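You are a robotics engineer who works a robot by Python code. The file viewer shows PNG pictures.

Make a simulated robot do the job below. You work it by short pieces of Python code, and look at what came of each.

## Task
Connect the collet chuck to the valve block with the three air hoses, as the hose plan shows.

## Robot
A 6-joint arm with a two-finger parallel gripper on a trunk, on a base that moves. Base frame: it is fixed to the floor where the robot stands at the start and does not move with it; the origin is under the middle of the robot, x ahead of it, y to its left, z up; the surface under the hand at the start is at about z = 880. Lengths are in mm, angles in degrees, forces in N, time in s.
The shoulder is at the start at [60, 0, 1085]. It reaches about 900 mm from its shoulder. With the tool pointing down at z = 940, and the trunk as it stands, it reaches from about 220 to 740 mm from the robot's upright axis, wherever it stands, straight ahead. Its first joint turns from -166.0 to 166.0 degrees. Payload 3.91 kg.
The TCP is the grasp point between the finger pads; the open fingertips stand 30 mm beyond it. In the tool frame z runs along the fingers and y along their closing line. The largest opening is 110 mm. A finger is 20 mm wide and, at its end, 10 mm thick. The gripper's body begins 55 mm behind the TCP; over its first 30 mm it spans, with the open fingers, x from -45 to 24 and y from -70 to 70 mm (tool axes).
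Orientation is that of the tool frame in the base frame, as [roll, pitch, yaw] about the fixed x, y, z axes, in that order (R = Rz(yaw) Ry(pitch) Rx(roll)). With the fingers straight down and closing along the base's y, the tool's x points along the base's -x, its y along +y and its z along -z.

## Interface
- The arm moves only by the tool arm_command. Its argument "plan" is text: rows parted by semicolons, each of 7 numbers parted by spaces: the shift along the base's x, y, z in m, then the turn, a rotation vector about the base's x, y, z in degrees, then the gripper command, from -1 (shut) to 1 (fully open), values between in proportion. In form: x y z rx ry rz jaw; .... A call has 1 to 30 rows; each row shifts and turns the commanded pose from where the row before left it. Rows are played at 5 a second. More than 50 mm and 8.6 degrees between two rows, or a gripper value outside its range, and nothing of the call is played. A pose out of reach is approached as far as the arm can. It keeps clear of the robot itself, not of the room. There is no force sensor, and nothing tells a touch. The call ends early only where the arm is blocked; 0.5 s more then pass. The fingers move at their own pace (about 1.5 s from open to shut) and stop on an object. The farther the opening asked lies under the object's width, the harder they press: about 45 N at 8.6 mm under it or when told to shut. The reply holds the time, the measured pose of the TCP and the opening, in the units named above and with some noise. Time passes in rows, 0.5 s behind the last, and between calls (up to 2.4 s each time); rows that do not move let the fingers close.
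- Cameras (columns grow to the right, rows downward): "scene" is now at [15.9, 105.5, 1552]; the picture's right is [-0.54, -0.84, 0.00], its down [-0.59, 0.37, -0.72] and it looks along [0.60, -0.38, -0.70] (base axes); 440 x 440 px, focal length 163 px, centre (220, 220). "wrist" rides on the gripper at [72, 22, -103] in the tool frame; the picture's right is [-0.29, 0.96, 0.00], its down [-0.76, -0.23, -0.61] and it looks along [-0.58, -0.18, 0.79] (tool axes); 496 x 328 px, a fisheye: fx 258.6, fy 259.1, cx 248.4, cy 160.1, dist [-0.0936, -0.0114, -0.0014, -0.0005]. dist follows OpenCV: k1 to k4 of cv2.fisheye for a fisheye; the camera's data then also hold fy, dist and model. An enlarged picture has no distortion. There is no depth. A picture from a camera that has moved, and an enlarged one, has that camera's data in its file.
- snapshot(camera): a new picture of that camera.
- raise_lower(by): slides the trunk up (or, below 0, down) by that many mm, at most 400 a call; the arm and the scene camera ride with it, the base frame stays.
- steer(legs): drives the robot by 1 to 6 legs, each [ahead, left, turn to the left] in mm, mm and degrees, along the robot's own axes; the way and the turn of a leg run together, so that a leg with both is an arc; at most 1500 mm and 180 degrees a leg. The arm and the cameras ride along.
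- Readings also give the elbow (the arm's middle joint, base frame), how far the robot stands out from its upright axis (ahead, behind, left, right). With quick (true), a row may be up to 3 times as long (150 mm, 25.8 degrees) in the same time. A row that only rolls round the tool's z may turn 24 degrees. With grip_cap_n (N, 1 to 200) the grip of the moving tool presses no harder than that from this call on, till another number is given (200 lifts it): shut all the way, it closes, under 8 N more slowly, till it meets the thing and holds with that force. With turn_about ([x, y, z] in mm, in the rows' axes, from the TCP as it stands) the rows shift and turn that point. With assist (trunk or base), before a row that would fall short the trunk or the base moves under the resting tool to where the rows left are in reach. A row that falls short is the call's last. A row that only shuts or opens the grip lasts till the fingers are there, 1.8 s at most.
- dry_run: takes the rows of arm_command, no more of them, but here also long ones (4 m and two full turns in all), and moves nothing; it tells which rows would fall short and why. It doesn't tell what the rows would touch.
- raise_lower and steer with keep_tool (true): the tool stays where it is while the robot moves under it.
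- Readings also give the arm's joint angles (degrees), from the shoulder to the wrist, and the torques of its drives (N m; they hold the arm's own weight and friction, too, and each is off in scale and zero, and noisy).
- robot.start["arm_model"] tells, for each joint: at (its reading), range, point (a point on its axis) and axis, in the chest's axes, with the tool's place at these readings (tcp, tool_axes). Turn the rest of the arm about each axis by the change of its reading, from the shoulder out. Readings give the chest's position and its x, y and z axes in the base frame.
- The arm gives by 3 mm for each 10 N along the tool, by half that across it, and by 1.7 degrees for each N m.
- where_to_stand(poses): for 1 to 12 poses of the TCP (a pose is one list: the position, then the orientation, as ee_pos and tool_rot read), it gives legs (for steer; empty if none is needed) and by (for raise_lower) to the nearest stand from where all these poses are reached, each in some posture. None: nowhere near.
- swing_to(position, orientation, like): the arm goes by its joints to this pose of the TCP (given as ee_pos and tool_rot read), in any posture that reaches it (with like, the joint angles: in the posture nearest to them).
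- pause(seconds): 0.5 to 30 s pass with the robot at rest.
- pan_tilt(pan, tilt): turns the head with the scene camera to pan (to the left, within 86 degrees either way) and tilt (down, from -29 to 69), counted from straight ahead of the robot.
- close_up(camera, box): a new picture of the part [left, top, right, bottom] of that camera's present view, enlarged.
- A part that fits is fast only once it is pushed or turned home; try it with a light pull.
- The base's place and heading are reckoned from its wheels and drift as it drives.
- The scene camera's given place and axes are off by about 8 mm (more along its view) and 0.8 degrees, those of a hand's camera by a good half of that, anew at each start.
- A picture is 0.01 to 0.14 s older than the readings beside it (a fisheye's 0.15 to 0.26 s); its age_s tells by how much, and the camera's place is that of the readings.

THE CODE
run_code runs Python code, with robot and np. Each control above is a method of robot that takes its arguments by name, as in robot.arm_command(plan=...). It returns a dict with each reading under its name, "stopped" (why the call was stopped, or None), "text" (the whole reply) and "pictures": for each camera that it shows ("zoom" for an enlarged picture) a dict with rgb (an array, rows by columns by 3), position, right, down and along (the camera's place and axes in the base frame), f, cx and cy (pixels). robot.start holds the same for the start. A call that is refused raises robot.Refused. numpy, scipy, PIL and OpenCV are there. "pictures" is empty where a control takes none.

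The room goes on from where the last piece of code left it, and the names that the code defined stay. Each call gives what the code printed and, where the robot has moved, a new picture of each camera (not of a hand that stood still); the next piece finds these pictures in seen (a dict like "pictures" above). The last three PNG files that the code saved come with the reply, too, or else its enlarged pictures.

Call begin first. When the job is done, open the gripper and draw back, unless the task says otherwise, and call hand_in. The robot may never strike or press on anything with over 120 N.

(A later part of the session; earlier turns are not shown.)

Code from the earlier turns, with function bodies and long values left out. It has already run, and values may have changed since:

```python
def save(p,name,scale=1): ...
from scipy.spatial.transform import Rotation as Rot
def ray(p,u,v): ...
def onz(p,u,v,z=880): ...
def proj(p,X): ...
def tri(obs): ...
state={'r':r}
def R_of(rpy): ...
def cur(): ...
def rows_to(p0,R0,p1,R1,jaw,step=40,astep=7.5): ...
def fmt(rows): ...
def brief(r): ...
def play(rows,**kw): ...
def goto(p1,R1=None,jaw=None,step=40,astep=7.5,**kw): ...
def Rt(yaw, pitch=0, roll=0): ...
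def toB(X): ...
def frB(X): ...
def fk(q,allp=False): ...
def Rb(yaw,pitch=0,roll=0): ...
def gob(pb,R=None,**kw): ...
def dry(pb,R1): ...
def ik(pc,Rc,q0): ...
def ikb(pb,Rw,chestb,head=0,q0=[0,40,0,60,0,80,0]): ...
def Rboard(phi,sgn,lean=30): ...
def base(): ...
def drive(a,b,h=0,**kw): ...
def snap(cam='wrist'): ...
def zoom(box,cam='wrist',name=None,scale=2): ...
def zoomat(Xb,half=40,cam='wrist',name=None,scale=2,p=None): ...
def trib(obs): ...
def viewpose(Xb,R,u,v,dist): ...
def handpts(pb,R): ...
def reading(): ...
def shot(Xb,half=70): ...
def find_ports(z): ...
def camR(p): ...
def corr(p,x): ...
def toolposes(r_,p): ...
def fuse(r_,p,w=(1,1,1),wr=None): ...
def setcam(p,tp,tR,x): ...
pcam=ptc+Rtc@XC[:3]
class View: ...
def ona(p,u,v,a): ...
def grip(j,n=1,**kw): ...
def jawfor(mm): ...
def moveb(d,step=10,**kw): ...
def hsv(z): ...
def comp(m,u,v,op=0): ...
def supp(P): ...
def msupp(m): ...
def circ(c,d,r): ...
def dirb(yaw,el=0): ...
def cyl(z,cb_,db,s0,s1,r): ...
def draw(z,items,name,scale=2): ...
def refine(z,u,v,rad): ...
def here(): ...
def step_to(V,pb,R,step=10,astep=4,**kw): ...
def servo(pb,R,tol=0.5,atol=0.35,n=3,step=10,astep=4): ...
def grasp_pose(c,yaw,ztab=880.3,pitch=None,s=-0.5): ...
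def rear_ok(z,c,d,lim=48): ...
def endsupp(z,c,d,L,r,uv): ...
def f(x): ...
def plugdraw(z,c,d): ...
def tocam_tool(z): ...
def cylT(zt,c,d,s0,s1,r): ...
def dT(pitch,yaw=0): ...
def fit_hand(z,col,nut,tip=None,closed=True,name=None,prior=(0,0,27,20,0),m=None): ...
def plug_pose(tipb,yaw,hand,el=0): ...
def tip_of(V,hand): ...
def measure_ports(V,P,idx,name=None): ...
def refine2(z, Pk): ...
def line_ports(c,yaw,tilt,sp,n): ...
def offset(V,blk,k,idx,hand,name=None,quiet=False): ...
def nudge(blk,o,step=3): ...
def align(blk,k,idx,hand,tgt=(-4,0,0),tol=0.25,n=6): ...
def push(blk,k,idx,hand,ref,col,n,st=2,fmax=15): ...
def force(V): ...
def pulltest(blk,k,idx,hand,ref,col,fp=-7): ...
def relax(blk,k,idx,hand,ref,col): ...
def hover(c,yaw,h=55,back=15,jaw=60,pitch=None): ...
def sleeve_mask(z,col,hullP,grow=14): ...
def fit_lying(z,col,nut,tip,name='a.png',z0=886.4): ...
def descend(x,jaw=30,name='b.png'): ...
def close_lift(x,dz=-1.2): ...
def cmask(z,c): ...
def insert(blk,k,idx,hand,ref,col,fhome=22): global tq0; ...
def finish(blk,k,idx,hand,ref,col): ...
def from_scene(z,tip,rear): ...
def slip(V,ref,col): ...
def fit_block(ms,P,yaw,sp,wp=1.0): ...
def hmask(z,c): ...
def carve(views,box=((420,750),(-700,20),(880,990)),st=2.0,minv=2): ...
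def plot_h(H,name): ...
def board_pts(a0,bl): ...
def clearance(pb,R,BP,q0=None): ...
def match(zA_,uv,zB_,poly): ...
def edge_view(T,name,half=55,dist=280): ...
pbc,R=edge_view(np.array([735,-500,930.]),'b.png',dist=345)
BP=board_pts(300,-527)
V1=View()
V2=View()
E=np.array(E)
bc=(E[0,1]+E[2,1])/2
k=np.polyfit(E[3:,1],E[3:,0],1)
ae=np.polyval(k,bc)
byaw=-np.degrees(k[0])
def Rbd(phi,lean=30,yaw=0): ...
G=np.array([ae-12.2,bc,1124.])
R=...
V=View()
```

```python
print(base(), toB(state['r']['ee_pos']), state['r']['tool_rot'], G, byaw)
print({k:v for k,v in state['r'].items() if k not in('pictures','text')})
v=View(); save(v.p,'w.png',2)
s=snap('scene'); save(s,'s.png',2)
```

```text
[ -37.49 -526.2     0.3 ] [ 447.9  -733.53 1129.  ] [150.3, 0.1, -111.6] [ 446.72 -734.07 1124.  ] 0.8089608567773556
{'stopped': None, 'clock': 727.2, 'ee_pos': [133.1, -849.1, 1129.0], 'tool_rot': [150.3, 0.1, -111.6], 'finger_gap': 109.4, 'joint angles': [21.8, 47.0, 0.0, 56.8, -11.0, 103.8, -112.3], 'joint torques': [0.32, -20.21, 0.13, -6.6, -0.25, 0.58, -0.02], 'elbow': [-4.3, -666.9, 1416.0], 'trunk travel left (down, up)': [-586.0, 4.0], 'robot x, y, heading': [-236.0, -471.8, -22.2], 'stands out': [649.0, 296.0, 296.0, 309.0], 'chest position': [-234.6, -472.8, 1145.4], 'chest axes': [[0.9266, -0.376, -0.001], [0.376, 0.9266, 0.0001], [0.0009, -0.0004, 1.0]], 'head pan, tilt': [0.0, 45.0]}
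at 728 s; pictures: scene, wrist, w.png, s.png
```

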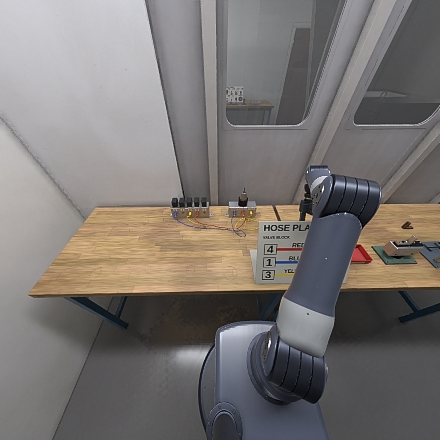

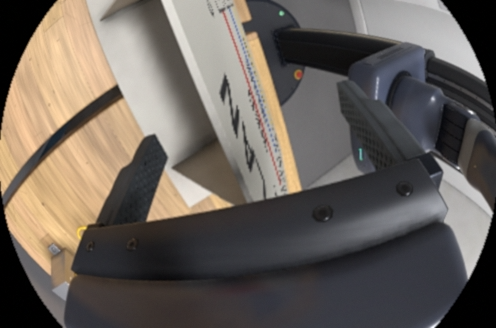

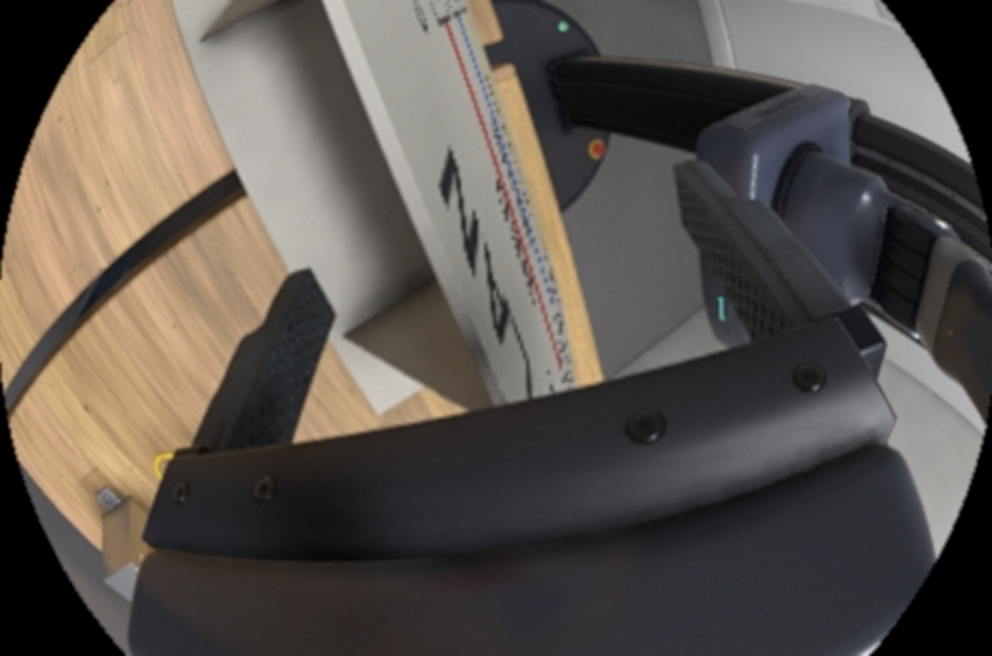

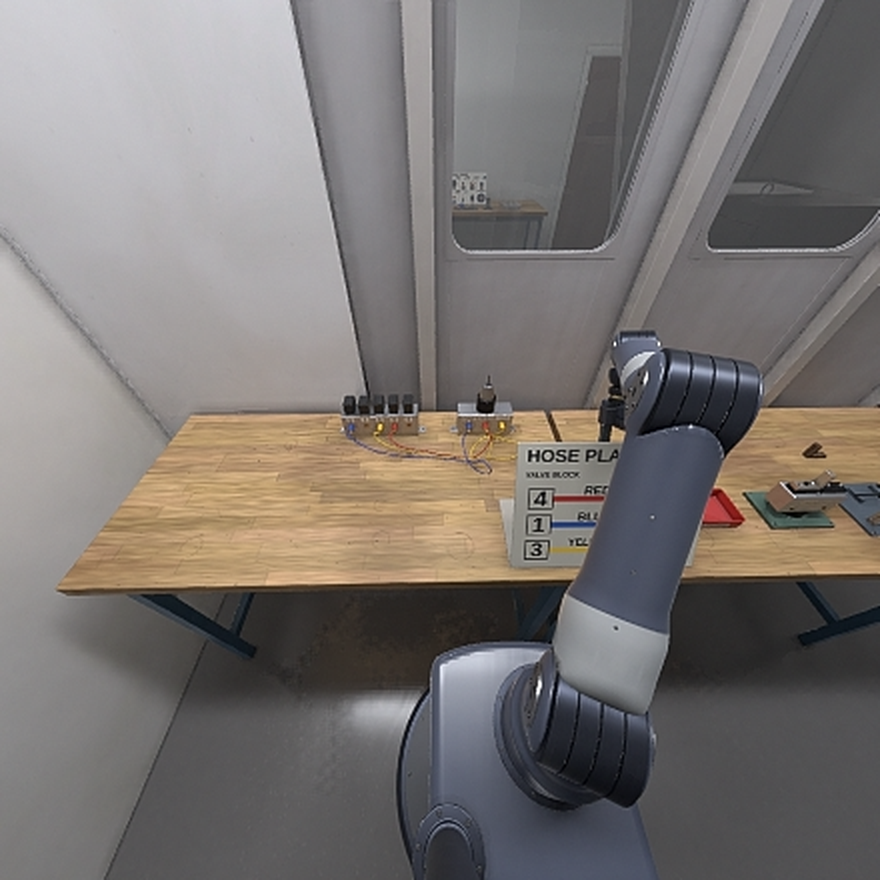

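```python
moveb([-2.3,0,-4]); grip(jawfor(20)); grip(-1,2)
v=View(); save(v.p,'w.png',2)
print(v.tb, v.r['finger_gap'], v.r['joint torques'])
dp=frB([0,444,0])/10/1000
d=robot.dry_run(plan=fmt([[0,0,0.005,0,0,0,-1]]+[list(dp)+[0,0,0,-1]]*10)); print(d['text'])
q=np.array(v.r['joint angles'])
for b in (-734,-650,-550,-450,-350,-290,-250):
    print(b, ikb([446,b,1129],Rbd(0,30,byaw),[-37.5,-526,1145.4],q0=list(q)))
```

```text
t 728.1 pos [131.4, -848.8, 1123.7] rot [150.3, 0.1, -111.6] gap 109.4 stopped None q [21.9, 46.9, 0.0, 57.6, -11.0, 103.1, -112.2]
   bench [ 446.22 -733.9  1123.7 ] tq [0.2, -20.45, 0.08, -6.41, -0.24, 0.48, 0.06]
t 729.5 pos [131.5, -849.2, 1123.3] rot [150.1, 0.1, -111.6] gap 20.4 stopped None q [21.9, 47.1, 0.0, 57.4, -11.1, 103.2, -112.2]
t 730.5 pos [130.0, -849.8, 1124.2] rot [150.1, 0.1, -111.8] gap 2.9 stopped None q [21.9, 47.1, 0.0, 57.3, -11.1, 103.3, -112.2]
[ 446.21 -734.41 1123.8 ] 2.9 [0.19, -20.42, 0.01, -6.7, -0.33, 0.77, -0.01]
every row is in reach
-734 (array([  21.39,   47.05,    0.  ,   56.69,  -11.25,  104.13, -112.23]), np.float64(1.4315961886810687e-13))
-650 (array([  13.07,   43.15,    0.  ,   63.53,   -7.07,  102.52, -103.61]), np.float64(1.4543701793901522e-13))
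-550 (array([  2.41,  41.12,   0.  ,  67.  ,  -1.66, 101.85, -93.12]), np.float64(1.7057736376754828e-12))
-450 (array([ -8.41,  41.91,   0.  ,  65.67,   3.87, 102.2 , -82.58]), np.float64(1.7434781872194082e-13))
-350 (array([-18.67,  45.52,   0.  ,  59.42,   9.07, 103.7 , -72.23]), np.float64(2.6325475215278367e-13))
-290 (array([-24.32,  49.1 ,   0.  ,  53.07,  11.93, 105.42, -66.13]), np.float64(1.7400783940905673e-12))
-250 (array([-27.83,  52.16,   0.  ,  47.54,  13.74, 107.07, -62.06]), np.float64(1.3533703964051514e-13))
at 731 s; pictures: scene, wrist, w.png
```

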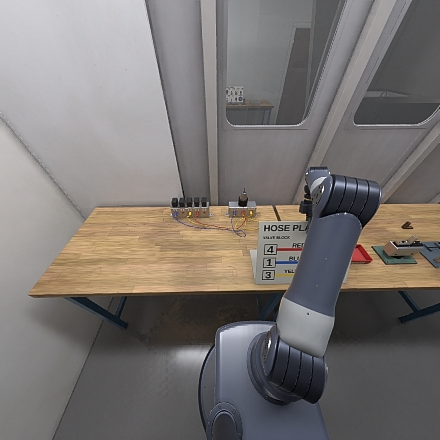

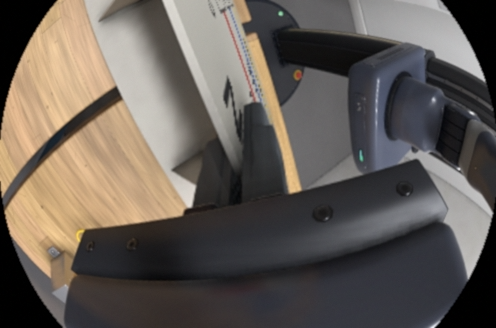

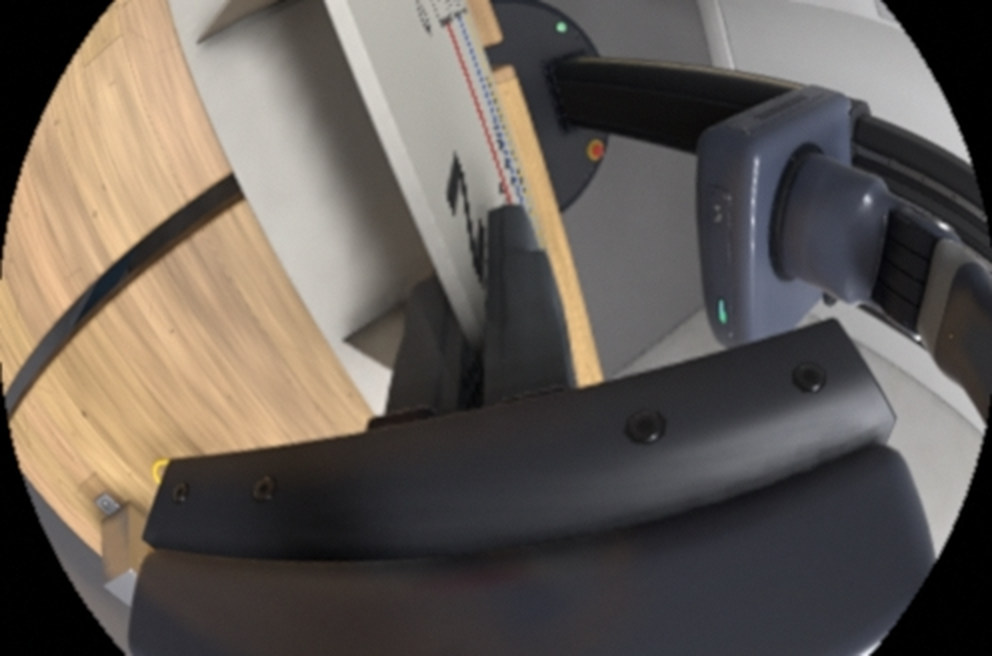

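```python
moveb([0,0,5],step=2.5)
moveb([0,20,0],step=5)
moveb([0,130,0],step=9)
v=View(); save(v.p,'w.png',2); print(v.tb,v.r['finger_gap'])
zoom([140,170,340,320],'scene','s.png')
```

```text
t 731.7 pos [129.8, -848.3, 1128.2] rot [150.4, 0.0, -111.6] gap 2.9 stopped None q [22.0, 46.7, 0.0, 57.3, -11.1, 103.6, -112.4]
   bench [ 444.55 -734.05 1128.2 ] tq [0.08, -21.18, 0.15, -6.86, -0.42, 0.96, -0.02]
t 732.8 pos [139.2, -829.9, 1129.6] rot [150.4, 0.0, -111.6] gap 2.9 stopped None q [20.0, 45.6, 0.0, 59.1, -10.1, 103.2, -110.3]
   bench [ 446.19 -713.46 1129.6 ] tq [0.18, -20.73, 0.23, -6.88, -0.39, 1.06, 0.02]
t 736.2 pos [188.6, -709.8, 1128.6] rot [150.4, 0.0, -111.6] gap 2.9 stopped None q [6.5, 41.1, 0.0, 66.9, -3.4, 101.5, -96.7]
   bench [ 445.87 -583.6  1128.6 ] tq [0.26, -18.63, 0.13, -6.62, -0.06, 1.14, -0.03]
[ 445.97 -583.3  1128.86] 2.9
at 737 s; pictures: scene, wrist, w.png, s.png
```

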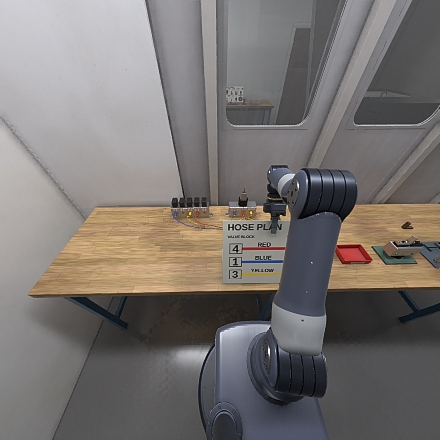

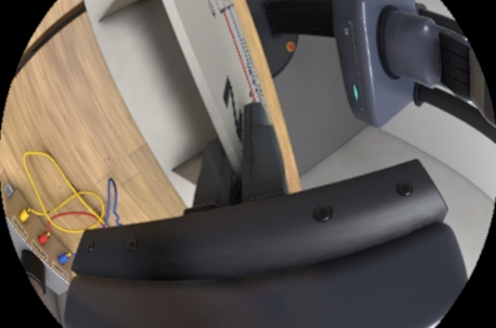

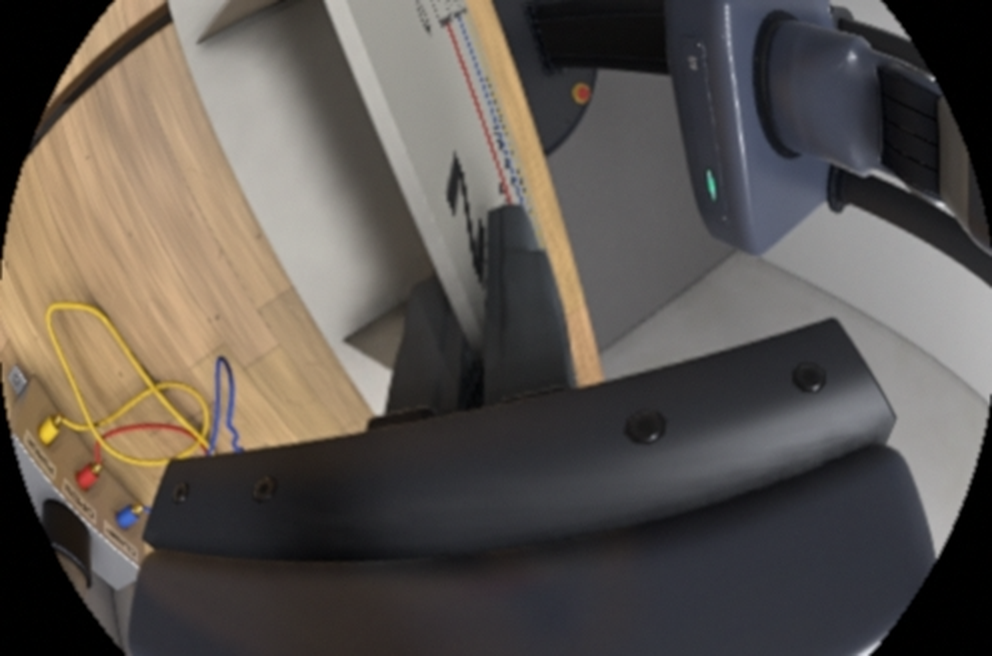

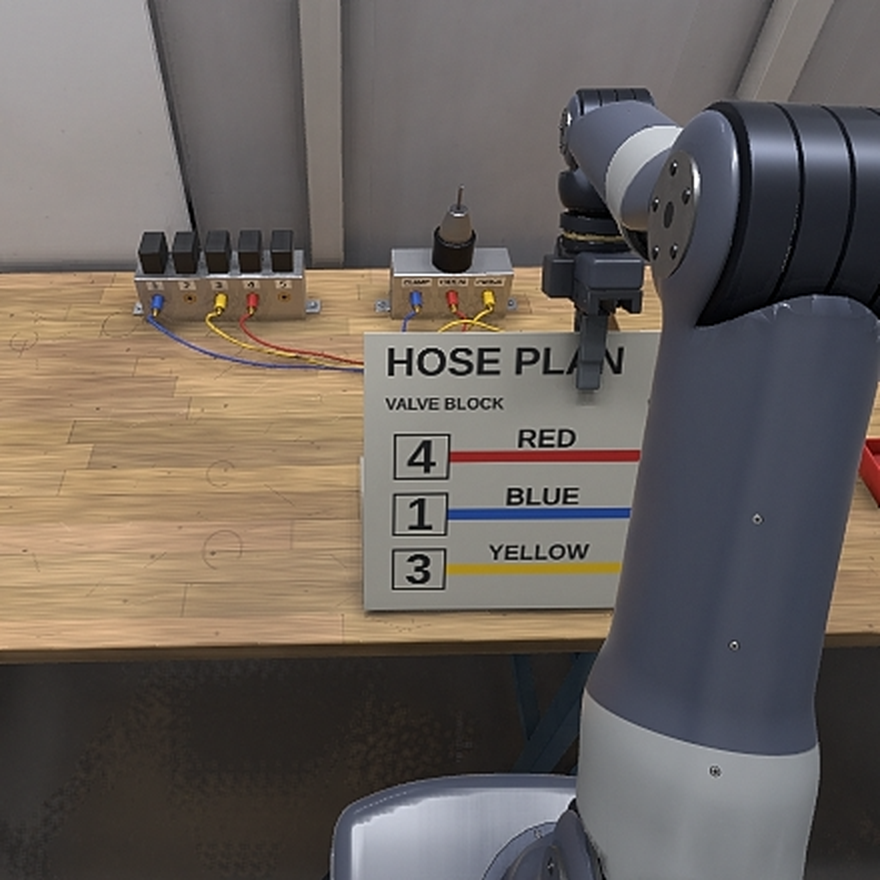

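```python
moveb([0,15,0],step=5)
moveb([0,135,0],step=9)
v=View(); print(v.tb,v.r['finger_gap'])
if v.r['finger_gap']>2:
    moveb([0,15,0],step=5)
    moveb([0,145,0],step=9)
v=View(); save(v.p,'w.png',2); print(v.tb,v.r['finger_gap'])
zoom([100,170,300,320],'scene','s.png')
```

```text
t 738.0 pos [193.4, -695.9, 1129.0] rot [150.4, 0.0, -111.6] gap 2.9 stopped None q [4.9, 40.8, 0.0, 67.3, -2.6, 101.5, -95.3]
   bench [ 444.99 -568.92 1129.  ] tq [0.43, -18.48, 0.04, -6.85, -0.11, 1.04, -0.03]
t 742.0 pos [243.7, -573.2, 1128.6] rot [150.4, 0.0, -111.6] gap 2.9 stopped None q [-9.6, 41.6, 0.0, 66.1, 4.7, 101.7, -81.2]
   bench [ 444.5  -436.31 1128.6 ] tq [0.2, -18.8, 0.1, -6.49, 0.13, 1.02, -0.02]
[ 444.04 -435.78 1128.92] 2.9
t 743.8 pos [250.7, -558.2, 1129.0] rot [150.4, 0.0, -111.6] gap 2.9 stopped None q [-11.2, 42.0, 0.0, 65.3, 5.5, 101.9, -79.5]
   bench [ 445.23 -419.77 1129.  ] tq [-0.34, -19.34, 0.23, -6.37, 0.25, 0.98, 0.06]
t 747.6 pos [304.5, -423.0, 1127.2] rot [150.4, -0.1, -111.6] gap 2.9 stopped None q [-25.4, 49.5, 0.0, 52.4, 12.6, 105.1, -64.7]
   bench [ 443.2  -274.27 1127.2 ] tq [0.43, -22.17, 0.27, -6.91, 0.46, 0.91, -0.07]
[ 443.84 -274.62 1128.46] 2.9
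at 748 s; pictures: scene, wrist, w.png, s.png
```

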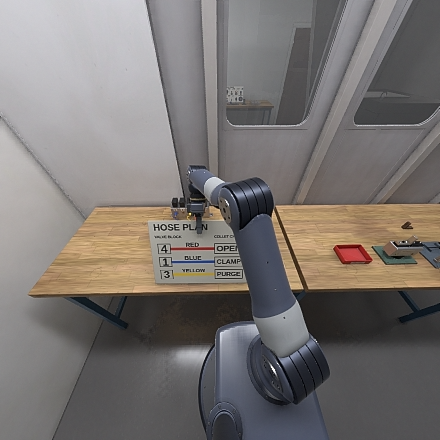

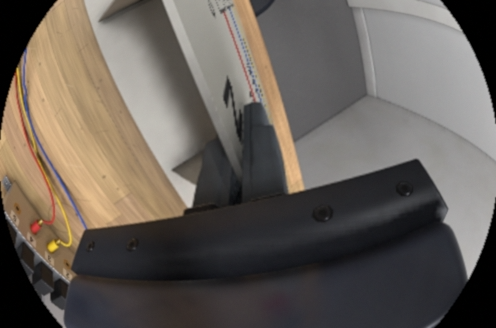

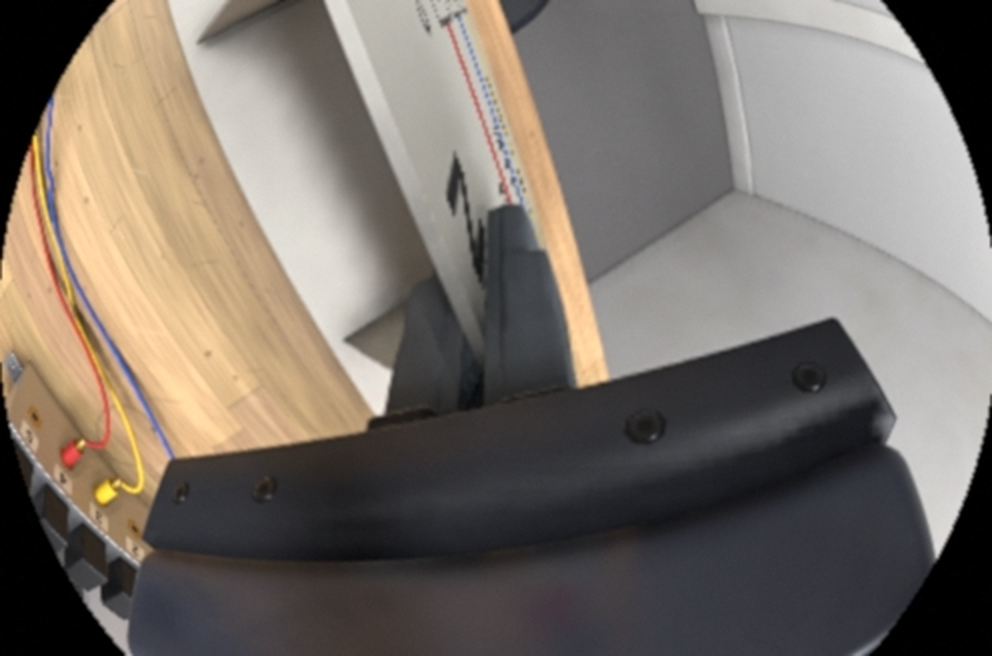

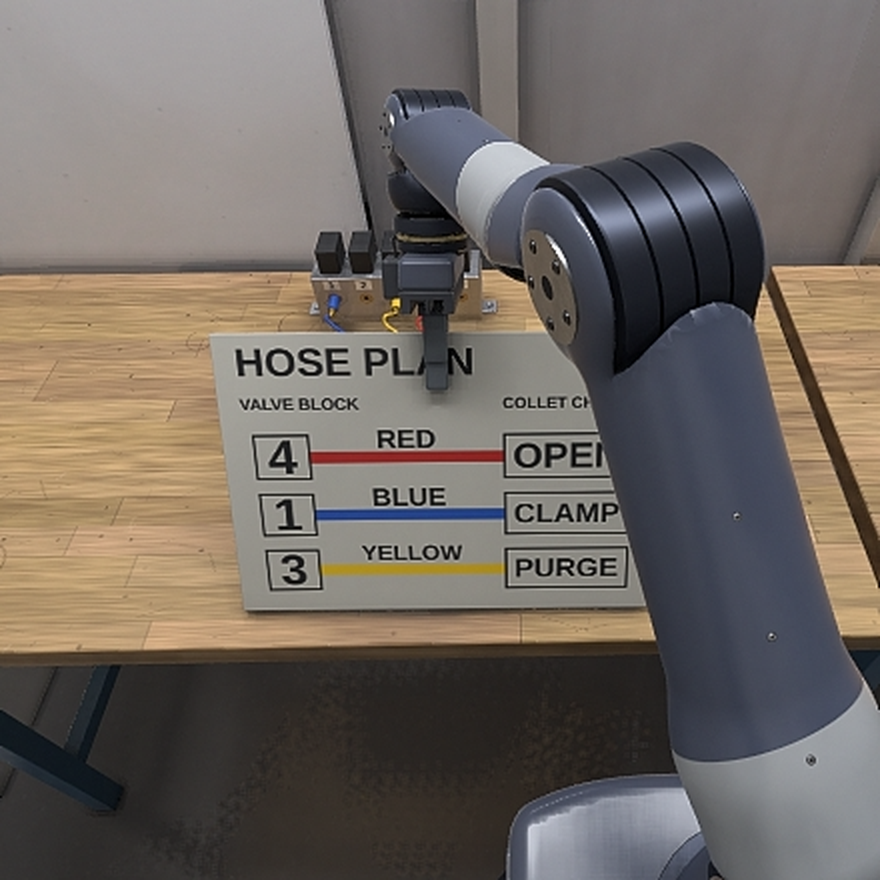

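```python
moveb([0,0,-5.5],step=2)
grip(jawfor(20)); grip(jawfor(70))
v=View(); Gprev=v.tb.copy(); print(Gprev); save(v.p,'w0.png',2)
moveb([30,0,52],step=10)
gob([470,-275,1260],Rbd(0,12,byaw))
v=View(); save(v.p,'w.png',2)
```

```text
t 749.2 pos [304.6, -423.7, 1124.0] rot [150.2, 0.1, -111.7] gap 2.9 stopped None q [-25.3, 49.8, 0.0, 52.5, 12.6, 104.8, -64.9]
   bench [ 443.56 -274.88 1124.  ] tq [0.05, -20.68, 0.28, -7.04, 0.37, 0.89, 0.02]
t 749.7 pos [304.2, -423.5, 1122.5] rot [150.2, 0.0, -111.7] gap 19.9 stopped None q [-25.4, 49.8, 0.0, 52.7, 12.6, 104.7, -64.8]
t 750.7 pos [304.5, -423.3, 1122.7] rot [149.9, -0.1, -111.7] gap 70.2 stopped None q [-25.4, 50.0, 0.0, 52.4, 12.6, 104.9, -64.7]
[ 443.85 -274.57 1123.26]
t 753.2 pos [332.2, -433.8, 1174.4] rot [150.4, 0.4, -112.1] gap 70.2 stopped None q [-24.2, 52.5, 0.0, 38.8, 13.3, 115.2, -63.1]
   bench [ 472.92 -273.65 1174.4 ] tq [-0.22, -21.16, 0.21, -7.0, 0.26, 0.59, 0.03]
t 754.3 pos [329.6, -437.1, 1258.8] rot [167.9, -0.3, -111.8] gap 70.2 stopped None q [-26.6, 40.8, 0.0, 40.8, 5.4, 109.4, -62.4]
   bench [ 471.78 -277.7  1258.8 ]
at 755 s; pictures: scene, wrist, w0.png, w.png
```

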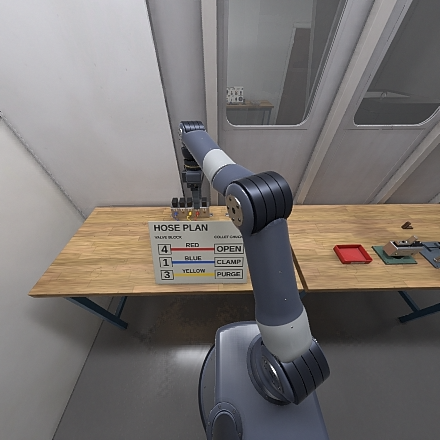

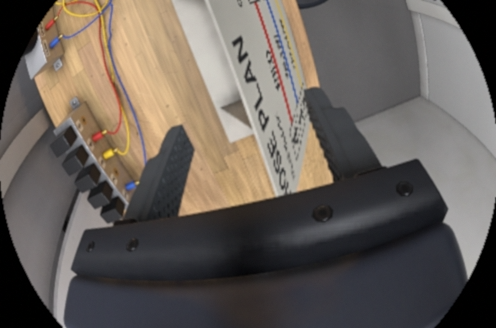

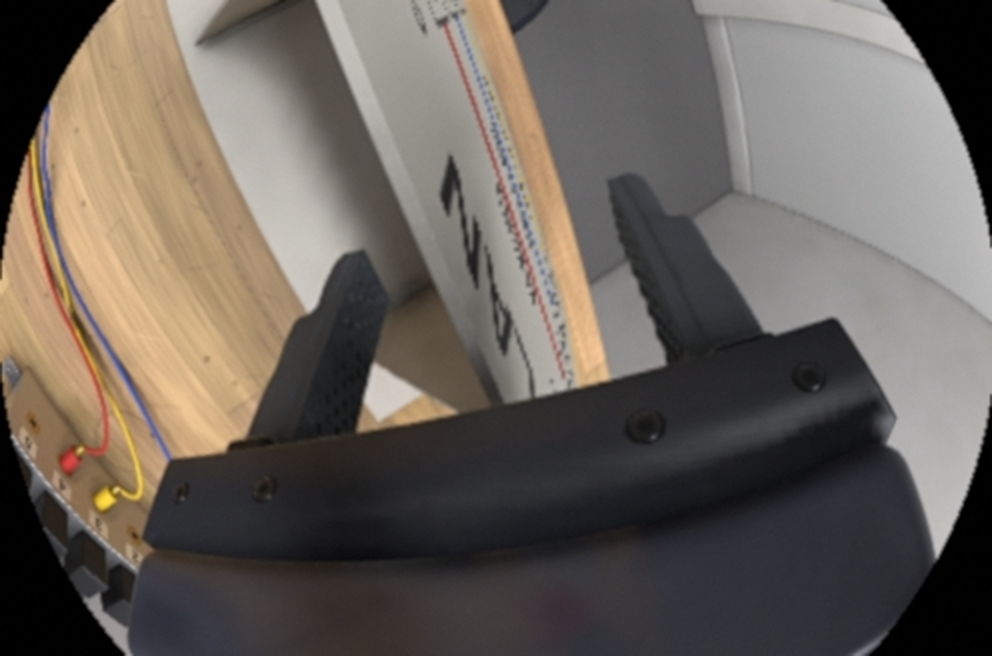

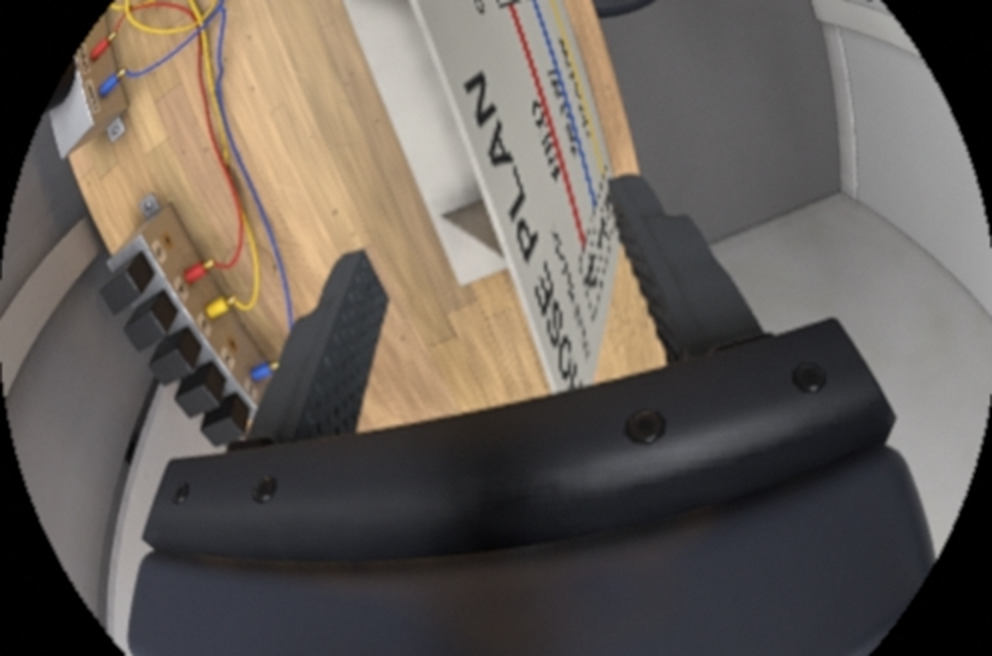

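```python
q=list(v.r['joint angles'])
for P in ([444,-275,1124],[444,-64,1129],[560,-64,1129],[633,-64,1129],[645,-64,1129],[663,-64,1181]):
    print(P, ikb(P,Rbd(0,30,byaw),[62,-100,1145.4],q0=q))
gob([440,-400,1290],Rbd(0,5,byaw))
drive(-38,-100,0)
drive(58,-100,0)
```

```text
[444, -275, 1124] (array([  22.18,   31.88,    0.  ,   83.08,  -11.29,   92.99, -110.76]), np.float64(1.5489927730404804e-13))
[444, -64, 1129] (array([ -5.09,  27.11,   0.  ,  89.39,   2.13,  93.45, -86.15]), np.float64(2.5954434983800534e-13))
[560, -64, 1129] (array([ -4.  ,  43.43,   0.  ,  63.05,   1.63, 103.5 , -86.84]), np.float64(1.434195713612236e-13))
[633, -64, 1129] (array([ -3.53,  55.9 ,   0.  ,  40.63,   1.47, 113.45, -87.05]), np.float64(2.3278897623808195e-13))
[645, -64, 1129] (array([ -3.46,  58.03,   0.  ,  36.62,   1.45, 115.  , -87.07]), np.float64(1.3774049175319187))
[663, -64, 1181] (array([ -3.34,  54.31,   0.  ,  34.41,   1.5 , 115.  , -87.02]), np.float64(25.69376007168249))
t 756.1 pos [255.2, -536.9, 1291.6] rot [175.0, 0.0, -111.4] gap 70.2 stopped None q [-15.9, 23.4, 0.0, 60.8, 1.3, 100.5, -74.6]
   bench [ 441.24 -398.37 1291.6 ]
t 758.6 pos [417.7, -136.6, 1291.0] rot [174.9, -0.2, -111.3] gap 70.2 stopped None q [-15.8, 23.4, 0.0, 60.8, 1.2, 100.6, -74.7]
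   base [-42.53 -95.66   0.4 ] tcp [ 438.18   33.64 1291.  ]
t 760.0 pos [508.3, -181.0, 1291.9] rot [175.0, -0.1, -111.6] gap 70.2 stopped None q [-16.0, 23.5, 0.0, 60.7, 1.2, 100.6, -74.6]
   base [  57.47 -101.11    0.5 ] tcp [ 538.87   27.3  1291.9 ]
at 760 s; pictures: scene, wrist
```

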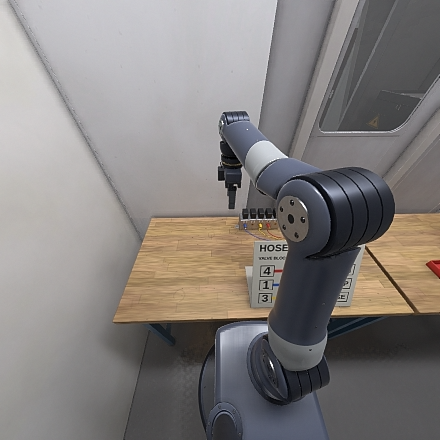

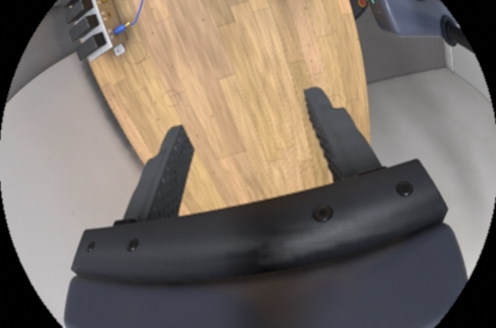

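```python
cb=[57.5,-101,1145.4]
for (R,T,dist) in [(Rb(0,0),[740,-200,930],420),(Rb(-80,5),[740,-200,930],420),(Rb(180,0),[740,-200,930],420)]:
    pb=viewpose(T,R,248,90,dist); print(pb, toB(frB(pb)+R.apply(pcam)), R.as_euler('xyz',degrees=True), ikb(pb,R,cb,q0=list(state['r']['joint angles'])))
print(Rbd(0,0,0).as_euler('xyz',degrees=True), Rb(90,0).as_euler('xyz',degrees=True),Rb(-90,0).as_euler('xyz',degrees=True))
```

```text
[ 662.06 -176.78 1216.89] [ 595.2  -154.57 1315.77] [180.    0.  157.5] (array([ 7.86, 40.45,  0.  , 47.88, -0.02, 91.69, -7.86]), np.float64(5.838673296675512e-14))
[ 745.04  -94.88 1209.01] [ 753.85  -16.94 1301.68] [180.    5.   77.5] (array([ -2.23,  57.62,   0.  ,  19.21,  -5.09, 102.46,  81.1 ]), np.float64(4.939482702333264e-14))
[ 817.94 -223.22 1216.89] [ 884.8  -245.43 1315.77] [-180.     0.   -22.5] (array([   8.42,   67.07,    0.  ,    2.  ,   -0.28,  101.62, -172.  ]), np.float64(75.47626417184006))
[-180.     0.  -112.5] [-180.     0.  -112.5] [180.    0.   67.5]
at 760 s; pictures: none, as the robot has not moved
```

```python
grip(1)
gob([540,-330,1290],Rbd(0,0,byaw))
v=View(); save(v.p,'w.png',2)
z1=v.at([782.7,-306,884],70,'z1.png')
z2=v.at([496,-69,883],70,'z2.png')
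```

```text
t 761.0 pos [508.0, -180.9, 1292.4] rot [175.0, -0.2, -111.6] gap 109.8 stopped None q [-16.0, 23.5, 0.0, 60.6, 1.2, 100.7, -74.6]
t 763.9 pos [373.0, -510.7, 1288.3] rot [179.9, 0.0, -111.4] gap 109.8 stopped None q [28.9, 27.5, 0.0, 55.5, -0.1, 97.0, -119.7]
   bench [ 540.04 -329.08 1288.3 ]
at 764 s; pictures: scene, wrist, w.png, z1.png, z2.png
```

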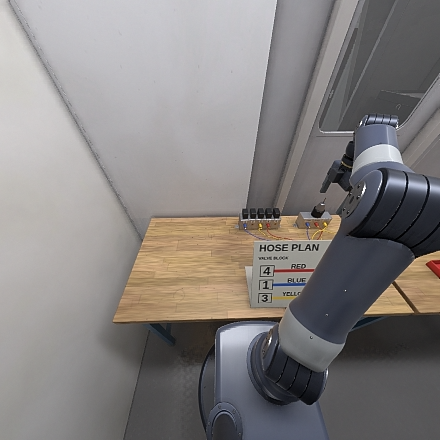

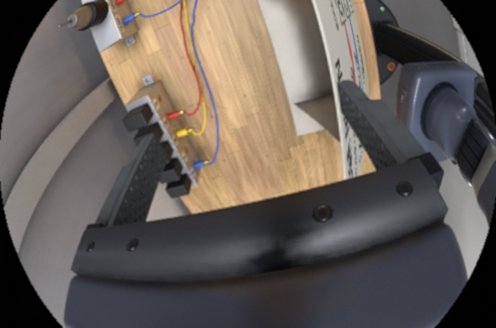

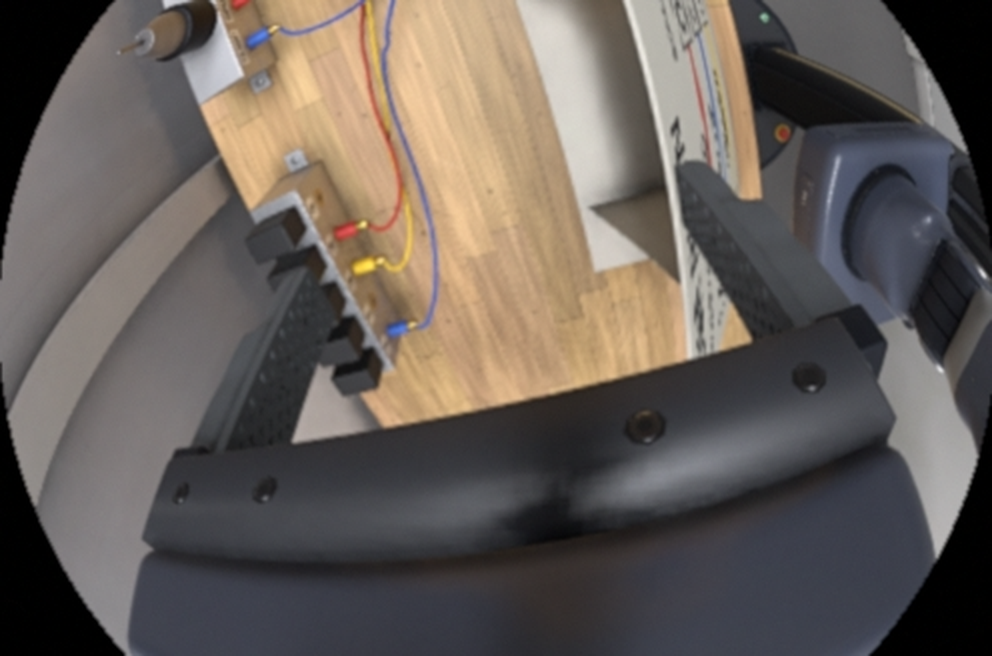

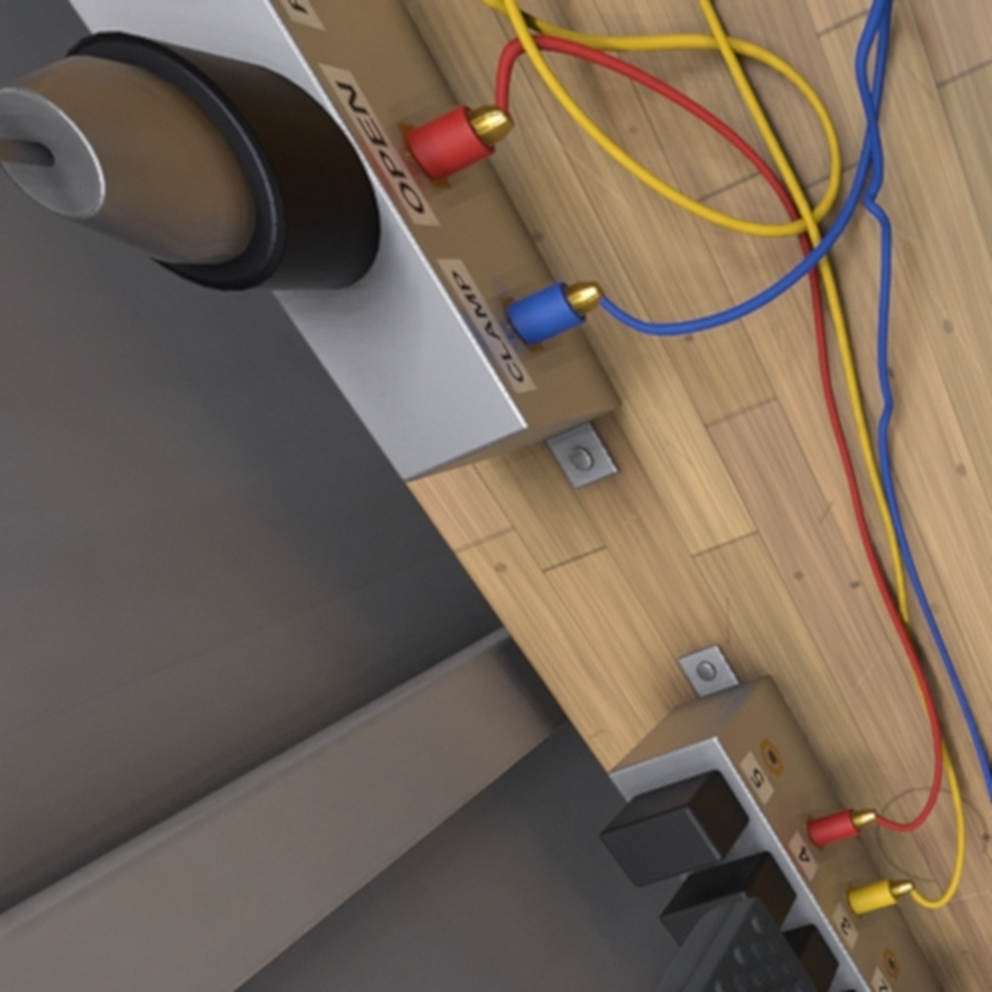

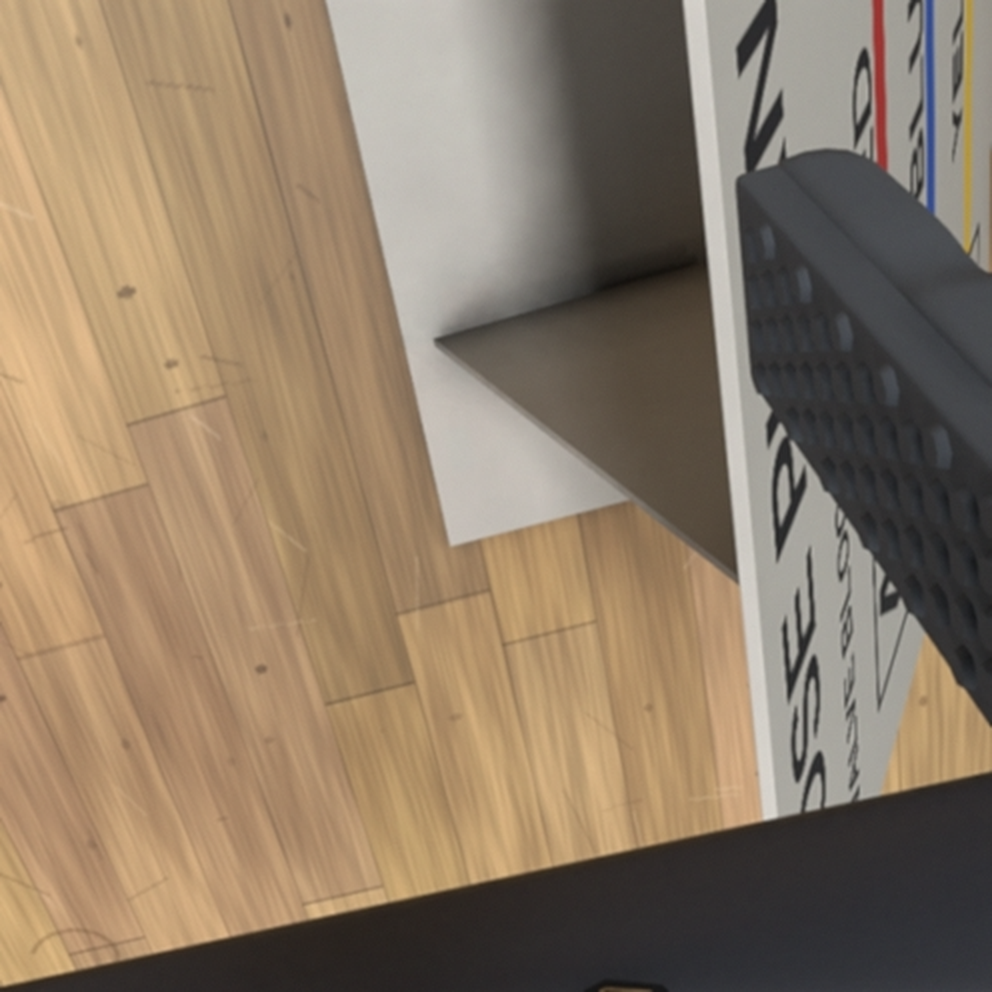

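```python
def OZ(p,u,w,z): return toB(onz(p,u/2,w/2,z)).round(1)
print('screw',OZ(z1,706,670,885),'chuck screw',OZ(z1,581,458,885))
print('port5',OZ(z1,771,755,930),'port2',OZ(z1,891,964,930),'clamp',OZ(z1,519,323,929.3))
print('foot',OZ(z2,451,546,883),OZ(z2,328,0,883),OZ(z2,628,501,883))
print('top',OZ(z2,696,0,1145),OZ(z2,769,815,1145), OZ(v.p,627,0,1145),OZ(v.p,689,350,1145))
print('blue', [OZ(v.p,u,w,882) for u,w in [(434,300),(436,265),(425,210),(400,140),(387,80),(390,20)]])
```

```text
screw [ 773.7 -299.5  885. ] chuck screw [ 777.  -402.4  885. ]
port5 [ 742.2 -261.   930. ] port2 [ 738.5 -124.7  930. ] clamp [ 749.1 -448.9  929.3]
foot [493.9 -61.1 883. ] [ 497.6 -264.5  883. ] [427.7 -62.1 883. ]
top [ 457.  -318.2 1145. ] [ 454.3 -152.  1145. ] [ 458.5 -382.5 1145. ] [ 454.5 -159.6 1145. ]
blue [array([688.5, -76.6, 882. ]), array([ 669.3, -122.1,  882. ]), array([ 657.4, -191.9,  882. ]), array([ 655.1, -277.1,  882. ]), array([ 645.6, -344.5,  882. ]), array([ 621.9, -406.3,  882. ])]
at 764 s; pictures: none, as the robot has not moved
```

```python
byaw=1.0; G=np.array([443.9,-267,1124.])
gob(G+[10,0,110],Rbd(0,8,byaw))
gob(G+[14,0,45],Rbd(0,20,byaw))
v=View(); save(v.p,'w0.png',2)
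print(v.tb)
for db in (-120,-80,-40,0): print(db, proj(v.p,frB([456.1-db*0.0175,-267+db,1145]))*2)
```

```text
t 765.5 pos [317.8, -420.3, 1234.6] rot [172.5, 0.0, -111.7] gap 109.8 stopped None q [24.8, 15.3, 0.0, 81.1, -3.3, 90.4, -115.1]
   bench [ 454.45 -266.69 1234.6 ]
t 766.4 pos [323.4, -421.3, 1167.8] rot [159.6, 0.2, -111.2] gap 109.8 stopped None q [22.0, 25.6, 0.0, 81.4, -7.7, 91.9, -111.9]
   bench [ 460.01 -265.47 1167.8 ]
[ 459.09 -265.81 1168.8 ]
-120 [[ 324.77 -119.7 ]]
-80 [[365.66 -14.61]]
-40 [[418.99 122.27]]
0 [[470.53 254.43]]
at 767 s; pictures: scene, wrist, w0.png
```

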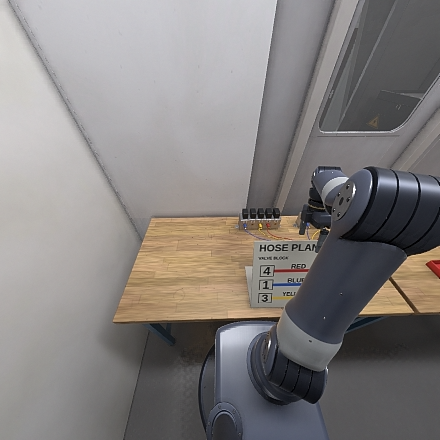

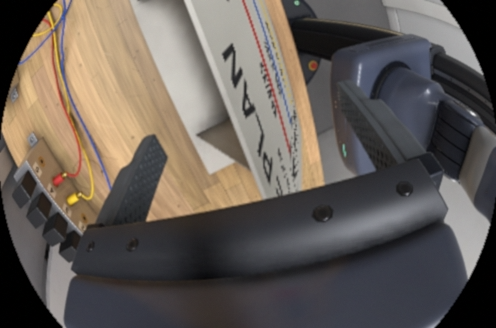

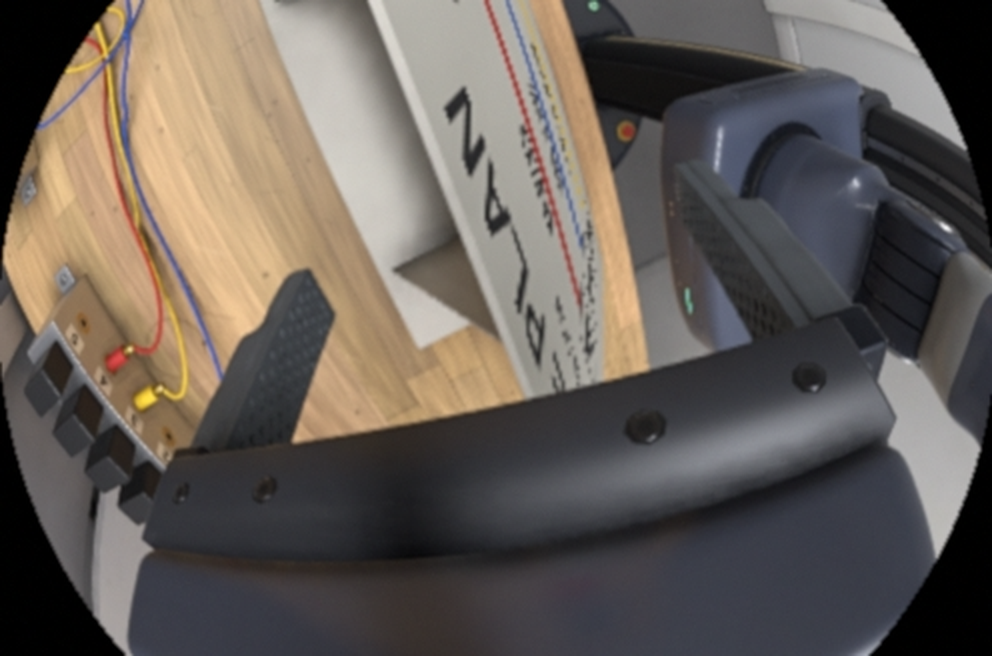

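```python
print(OZ(v.p,426,122,1145),OZ(v.p,476,254,1145))
G=np.array([443.0,-267,1124.])
gob(G+[4,0,8],Rbd(0,30,byaw),step=10,astep=3)
v=servo(G,Rbd(0,30,byaw),tol=0.8)
save(v.p,'w0.png',2)
```

```text
[ 455.2 -306.4 1145. ] [ 454.6 -266.4 1145. ]
t 768.1 pos [308.0, -417.5, 1132.6] rot [150.0, 0.0, -111.6] gap 109.8 stopped None q [21.5, 31.2, 0.0, 82.6, -11.0, 94.1, -110.3]
   bench [ 444.33 -267.85 1132.6 ]
servo [ 442.62 -267.35 1124.22] err [-0.38 -0.35  0.22] 0.37 gap 109.8 q [21.6, 31.8, 0.0, 83.4, -10.8, 93.2, -110.2]
at 772 s; pictures: scene, wrist, w0.png
```

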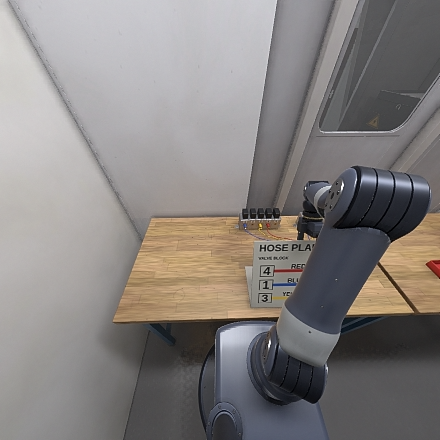

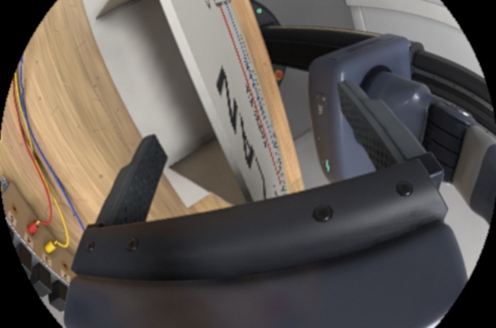

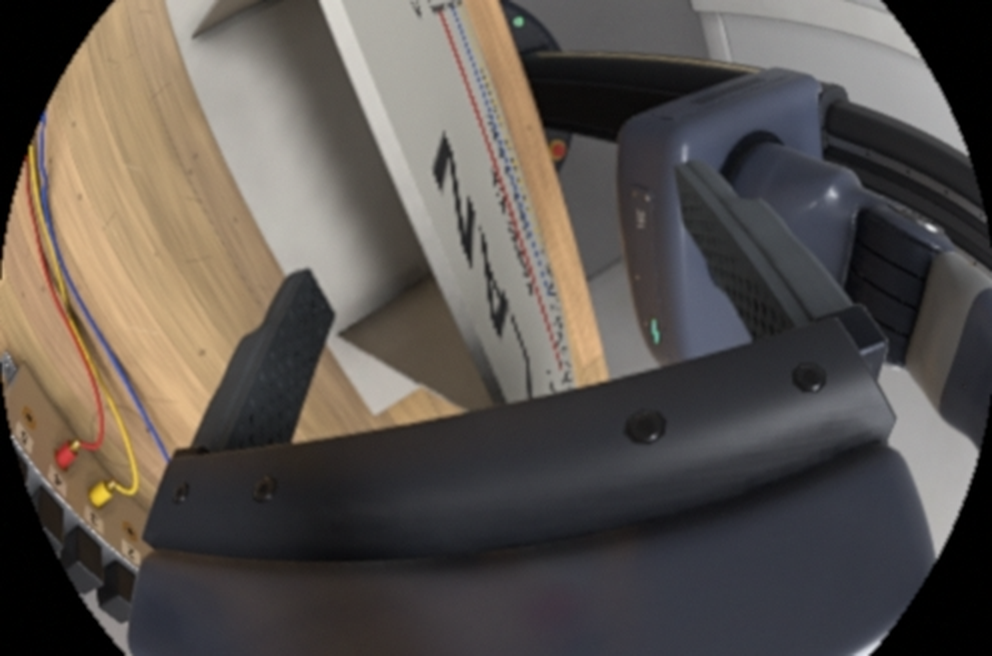

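```python
grip(jawfor(20)); r=grip(-1,2)
if 2<r['finger_gap']<4:
    moveb([0,0,5],step=2.5)
    moveb([0,15,0],step=5)
    moveb([0,195,0],step=9)
    v=View(); print(v.tb,v.r['finger_gap']); save(v.p,'w0.png',2)
    if v.r['finger_gap']>2:
        moveb([10,-57-v.tb[1],0],step=4)
        moveb([120,0,0],step=7)
v=View(); print(v.tb,v.r['finger_gap']); save(v.p,'w.png',2)
```

```text
t 773.3 pos [307.1, -417.0, 1123.7] rot [149.5, 0.2, -111.5] gap 20.2 stopped None q [21.5, 31.9, 0.0, 83.3, -10.9, 93.2, -110.1]
t 774.3 pos [306.6, -416.8, 1124.1] rot [149.8, 0.2, -111.5] gap 2.7 stopped None q [21.6, 31.7, 0.0, 83.5, -10.9, 93.1, -110.2]
t 775.2 pos [307.3, -416.2, 1127.3] rot [149.8, 0.2, -111.5] gap 2.7 stopped None q [21.5, 31.4, 0.0, 83.1, -10.8, 93.8, -110.3]
   bench [ 443.18 -266.92 1127.3 ] tq [0.05, -16.43, 0.17, -5.87, -0.38, 0.9, 0.01]
t 776.3 pos [312.5, -402.0, 1127.2] rot [149.8, 0.2, -111.5] gap 2.7 stopped None q [19.7, 30.7, 0.0, 84.2, -10.0, 93.7, -108.6]
   bench [ 442.55 -251.81 1127.2 ] tq [-0.13, -15.78, 0.13, -6.22, -0.35, 1.01, 0.0]
t 781.7 pos [387.8, -222.2, 1129.2] rot [149.8, 0.2, -111.5] gap 2.7 stopped None q [-5.6, 27.3, 0.0, 89.1, 2.7, 93.6, -85.7]
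   bench [ 443.31  -56.88 1129.2 ] tq [0.67, -14.65, 0.33, -5.76, -0.06, 1.01, -0.04]
[ 443.31  -57.83 1129.15] 2.7
t 783.1 pos [397.3, -226.0, 1128.2] rot [149.8, 0.2, -111.5] gap 2.7 stopped None q [-5.5, 28.9, 0.0, 86.9, 2.6, 94.3, -85.8]
   bench [ 453.54  -56.76 1128.2 ] tq [0.31, -15.17, 0.02, -6.09, 0.02, 1.1, 0.0]
t 787.2 pos [508.2, -274.1, 1128.8] rot [149.8, 0.2, -111.5] gap 2.7 stopped None q [-4.2, 45.9, 0.0, 58.6, 2.0, 105.5, -86.6]
   bench [ 574.41  -58.76 1128.8 ] tq [-0.09, -21.11, -0.01, -6.5, 0.04, 0.98, 0.01]
[ 574.24  -58.28 1129.56] 2.7
at 788 s; pictures: scene, wrist, w0.png, w.png
```

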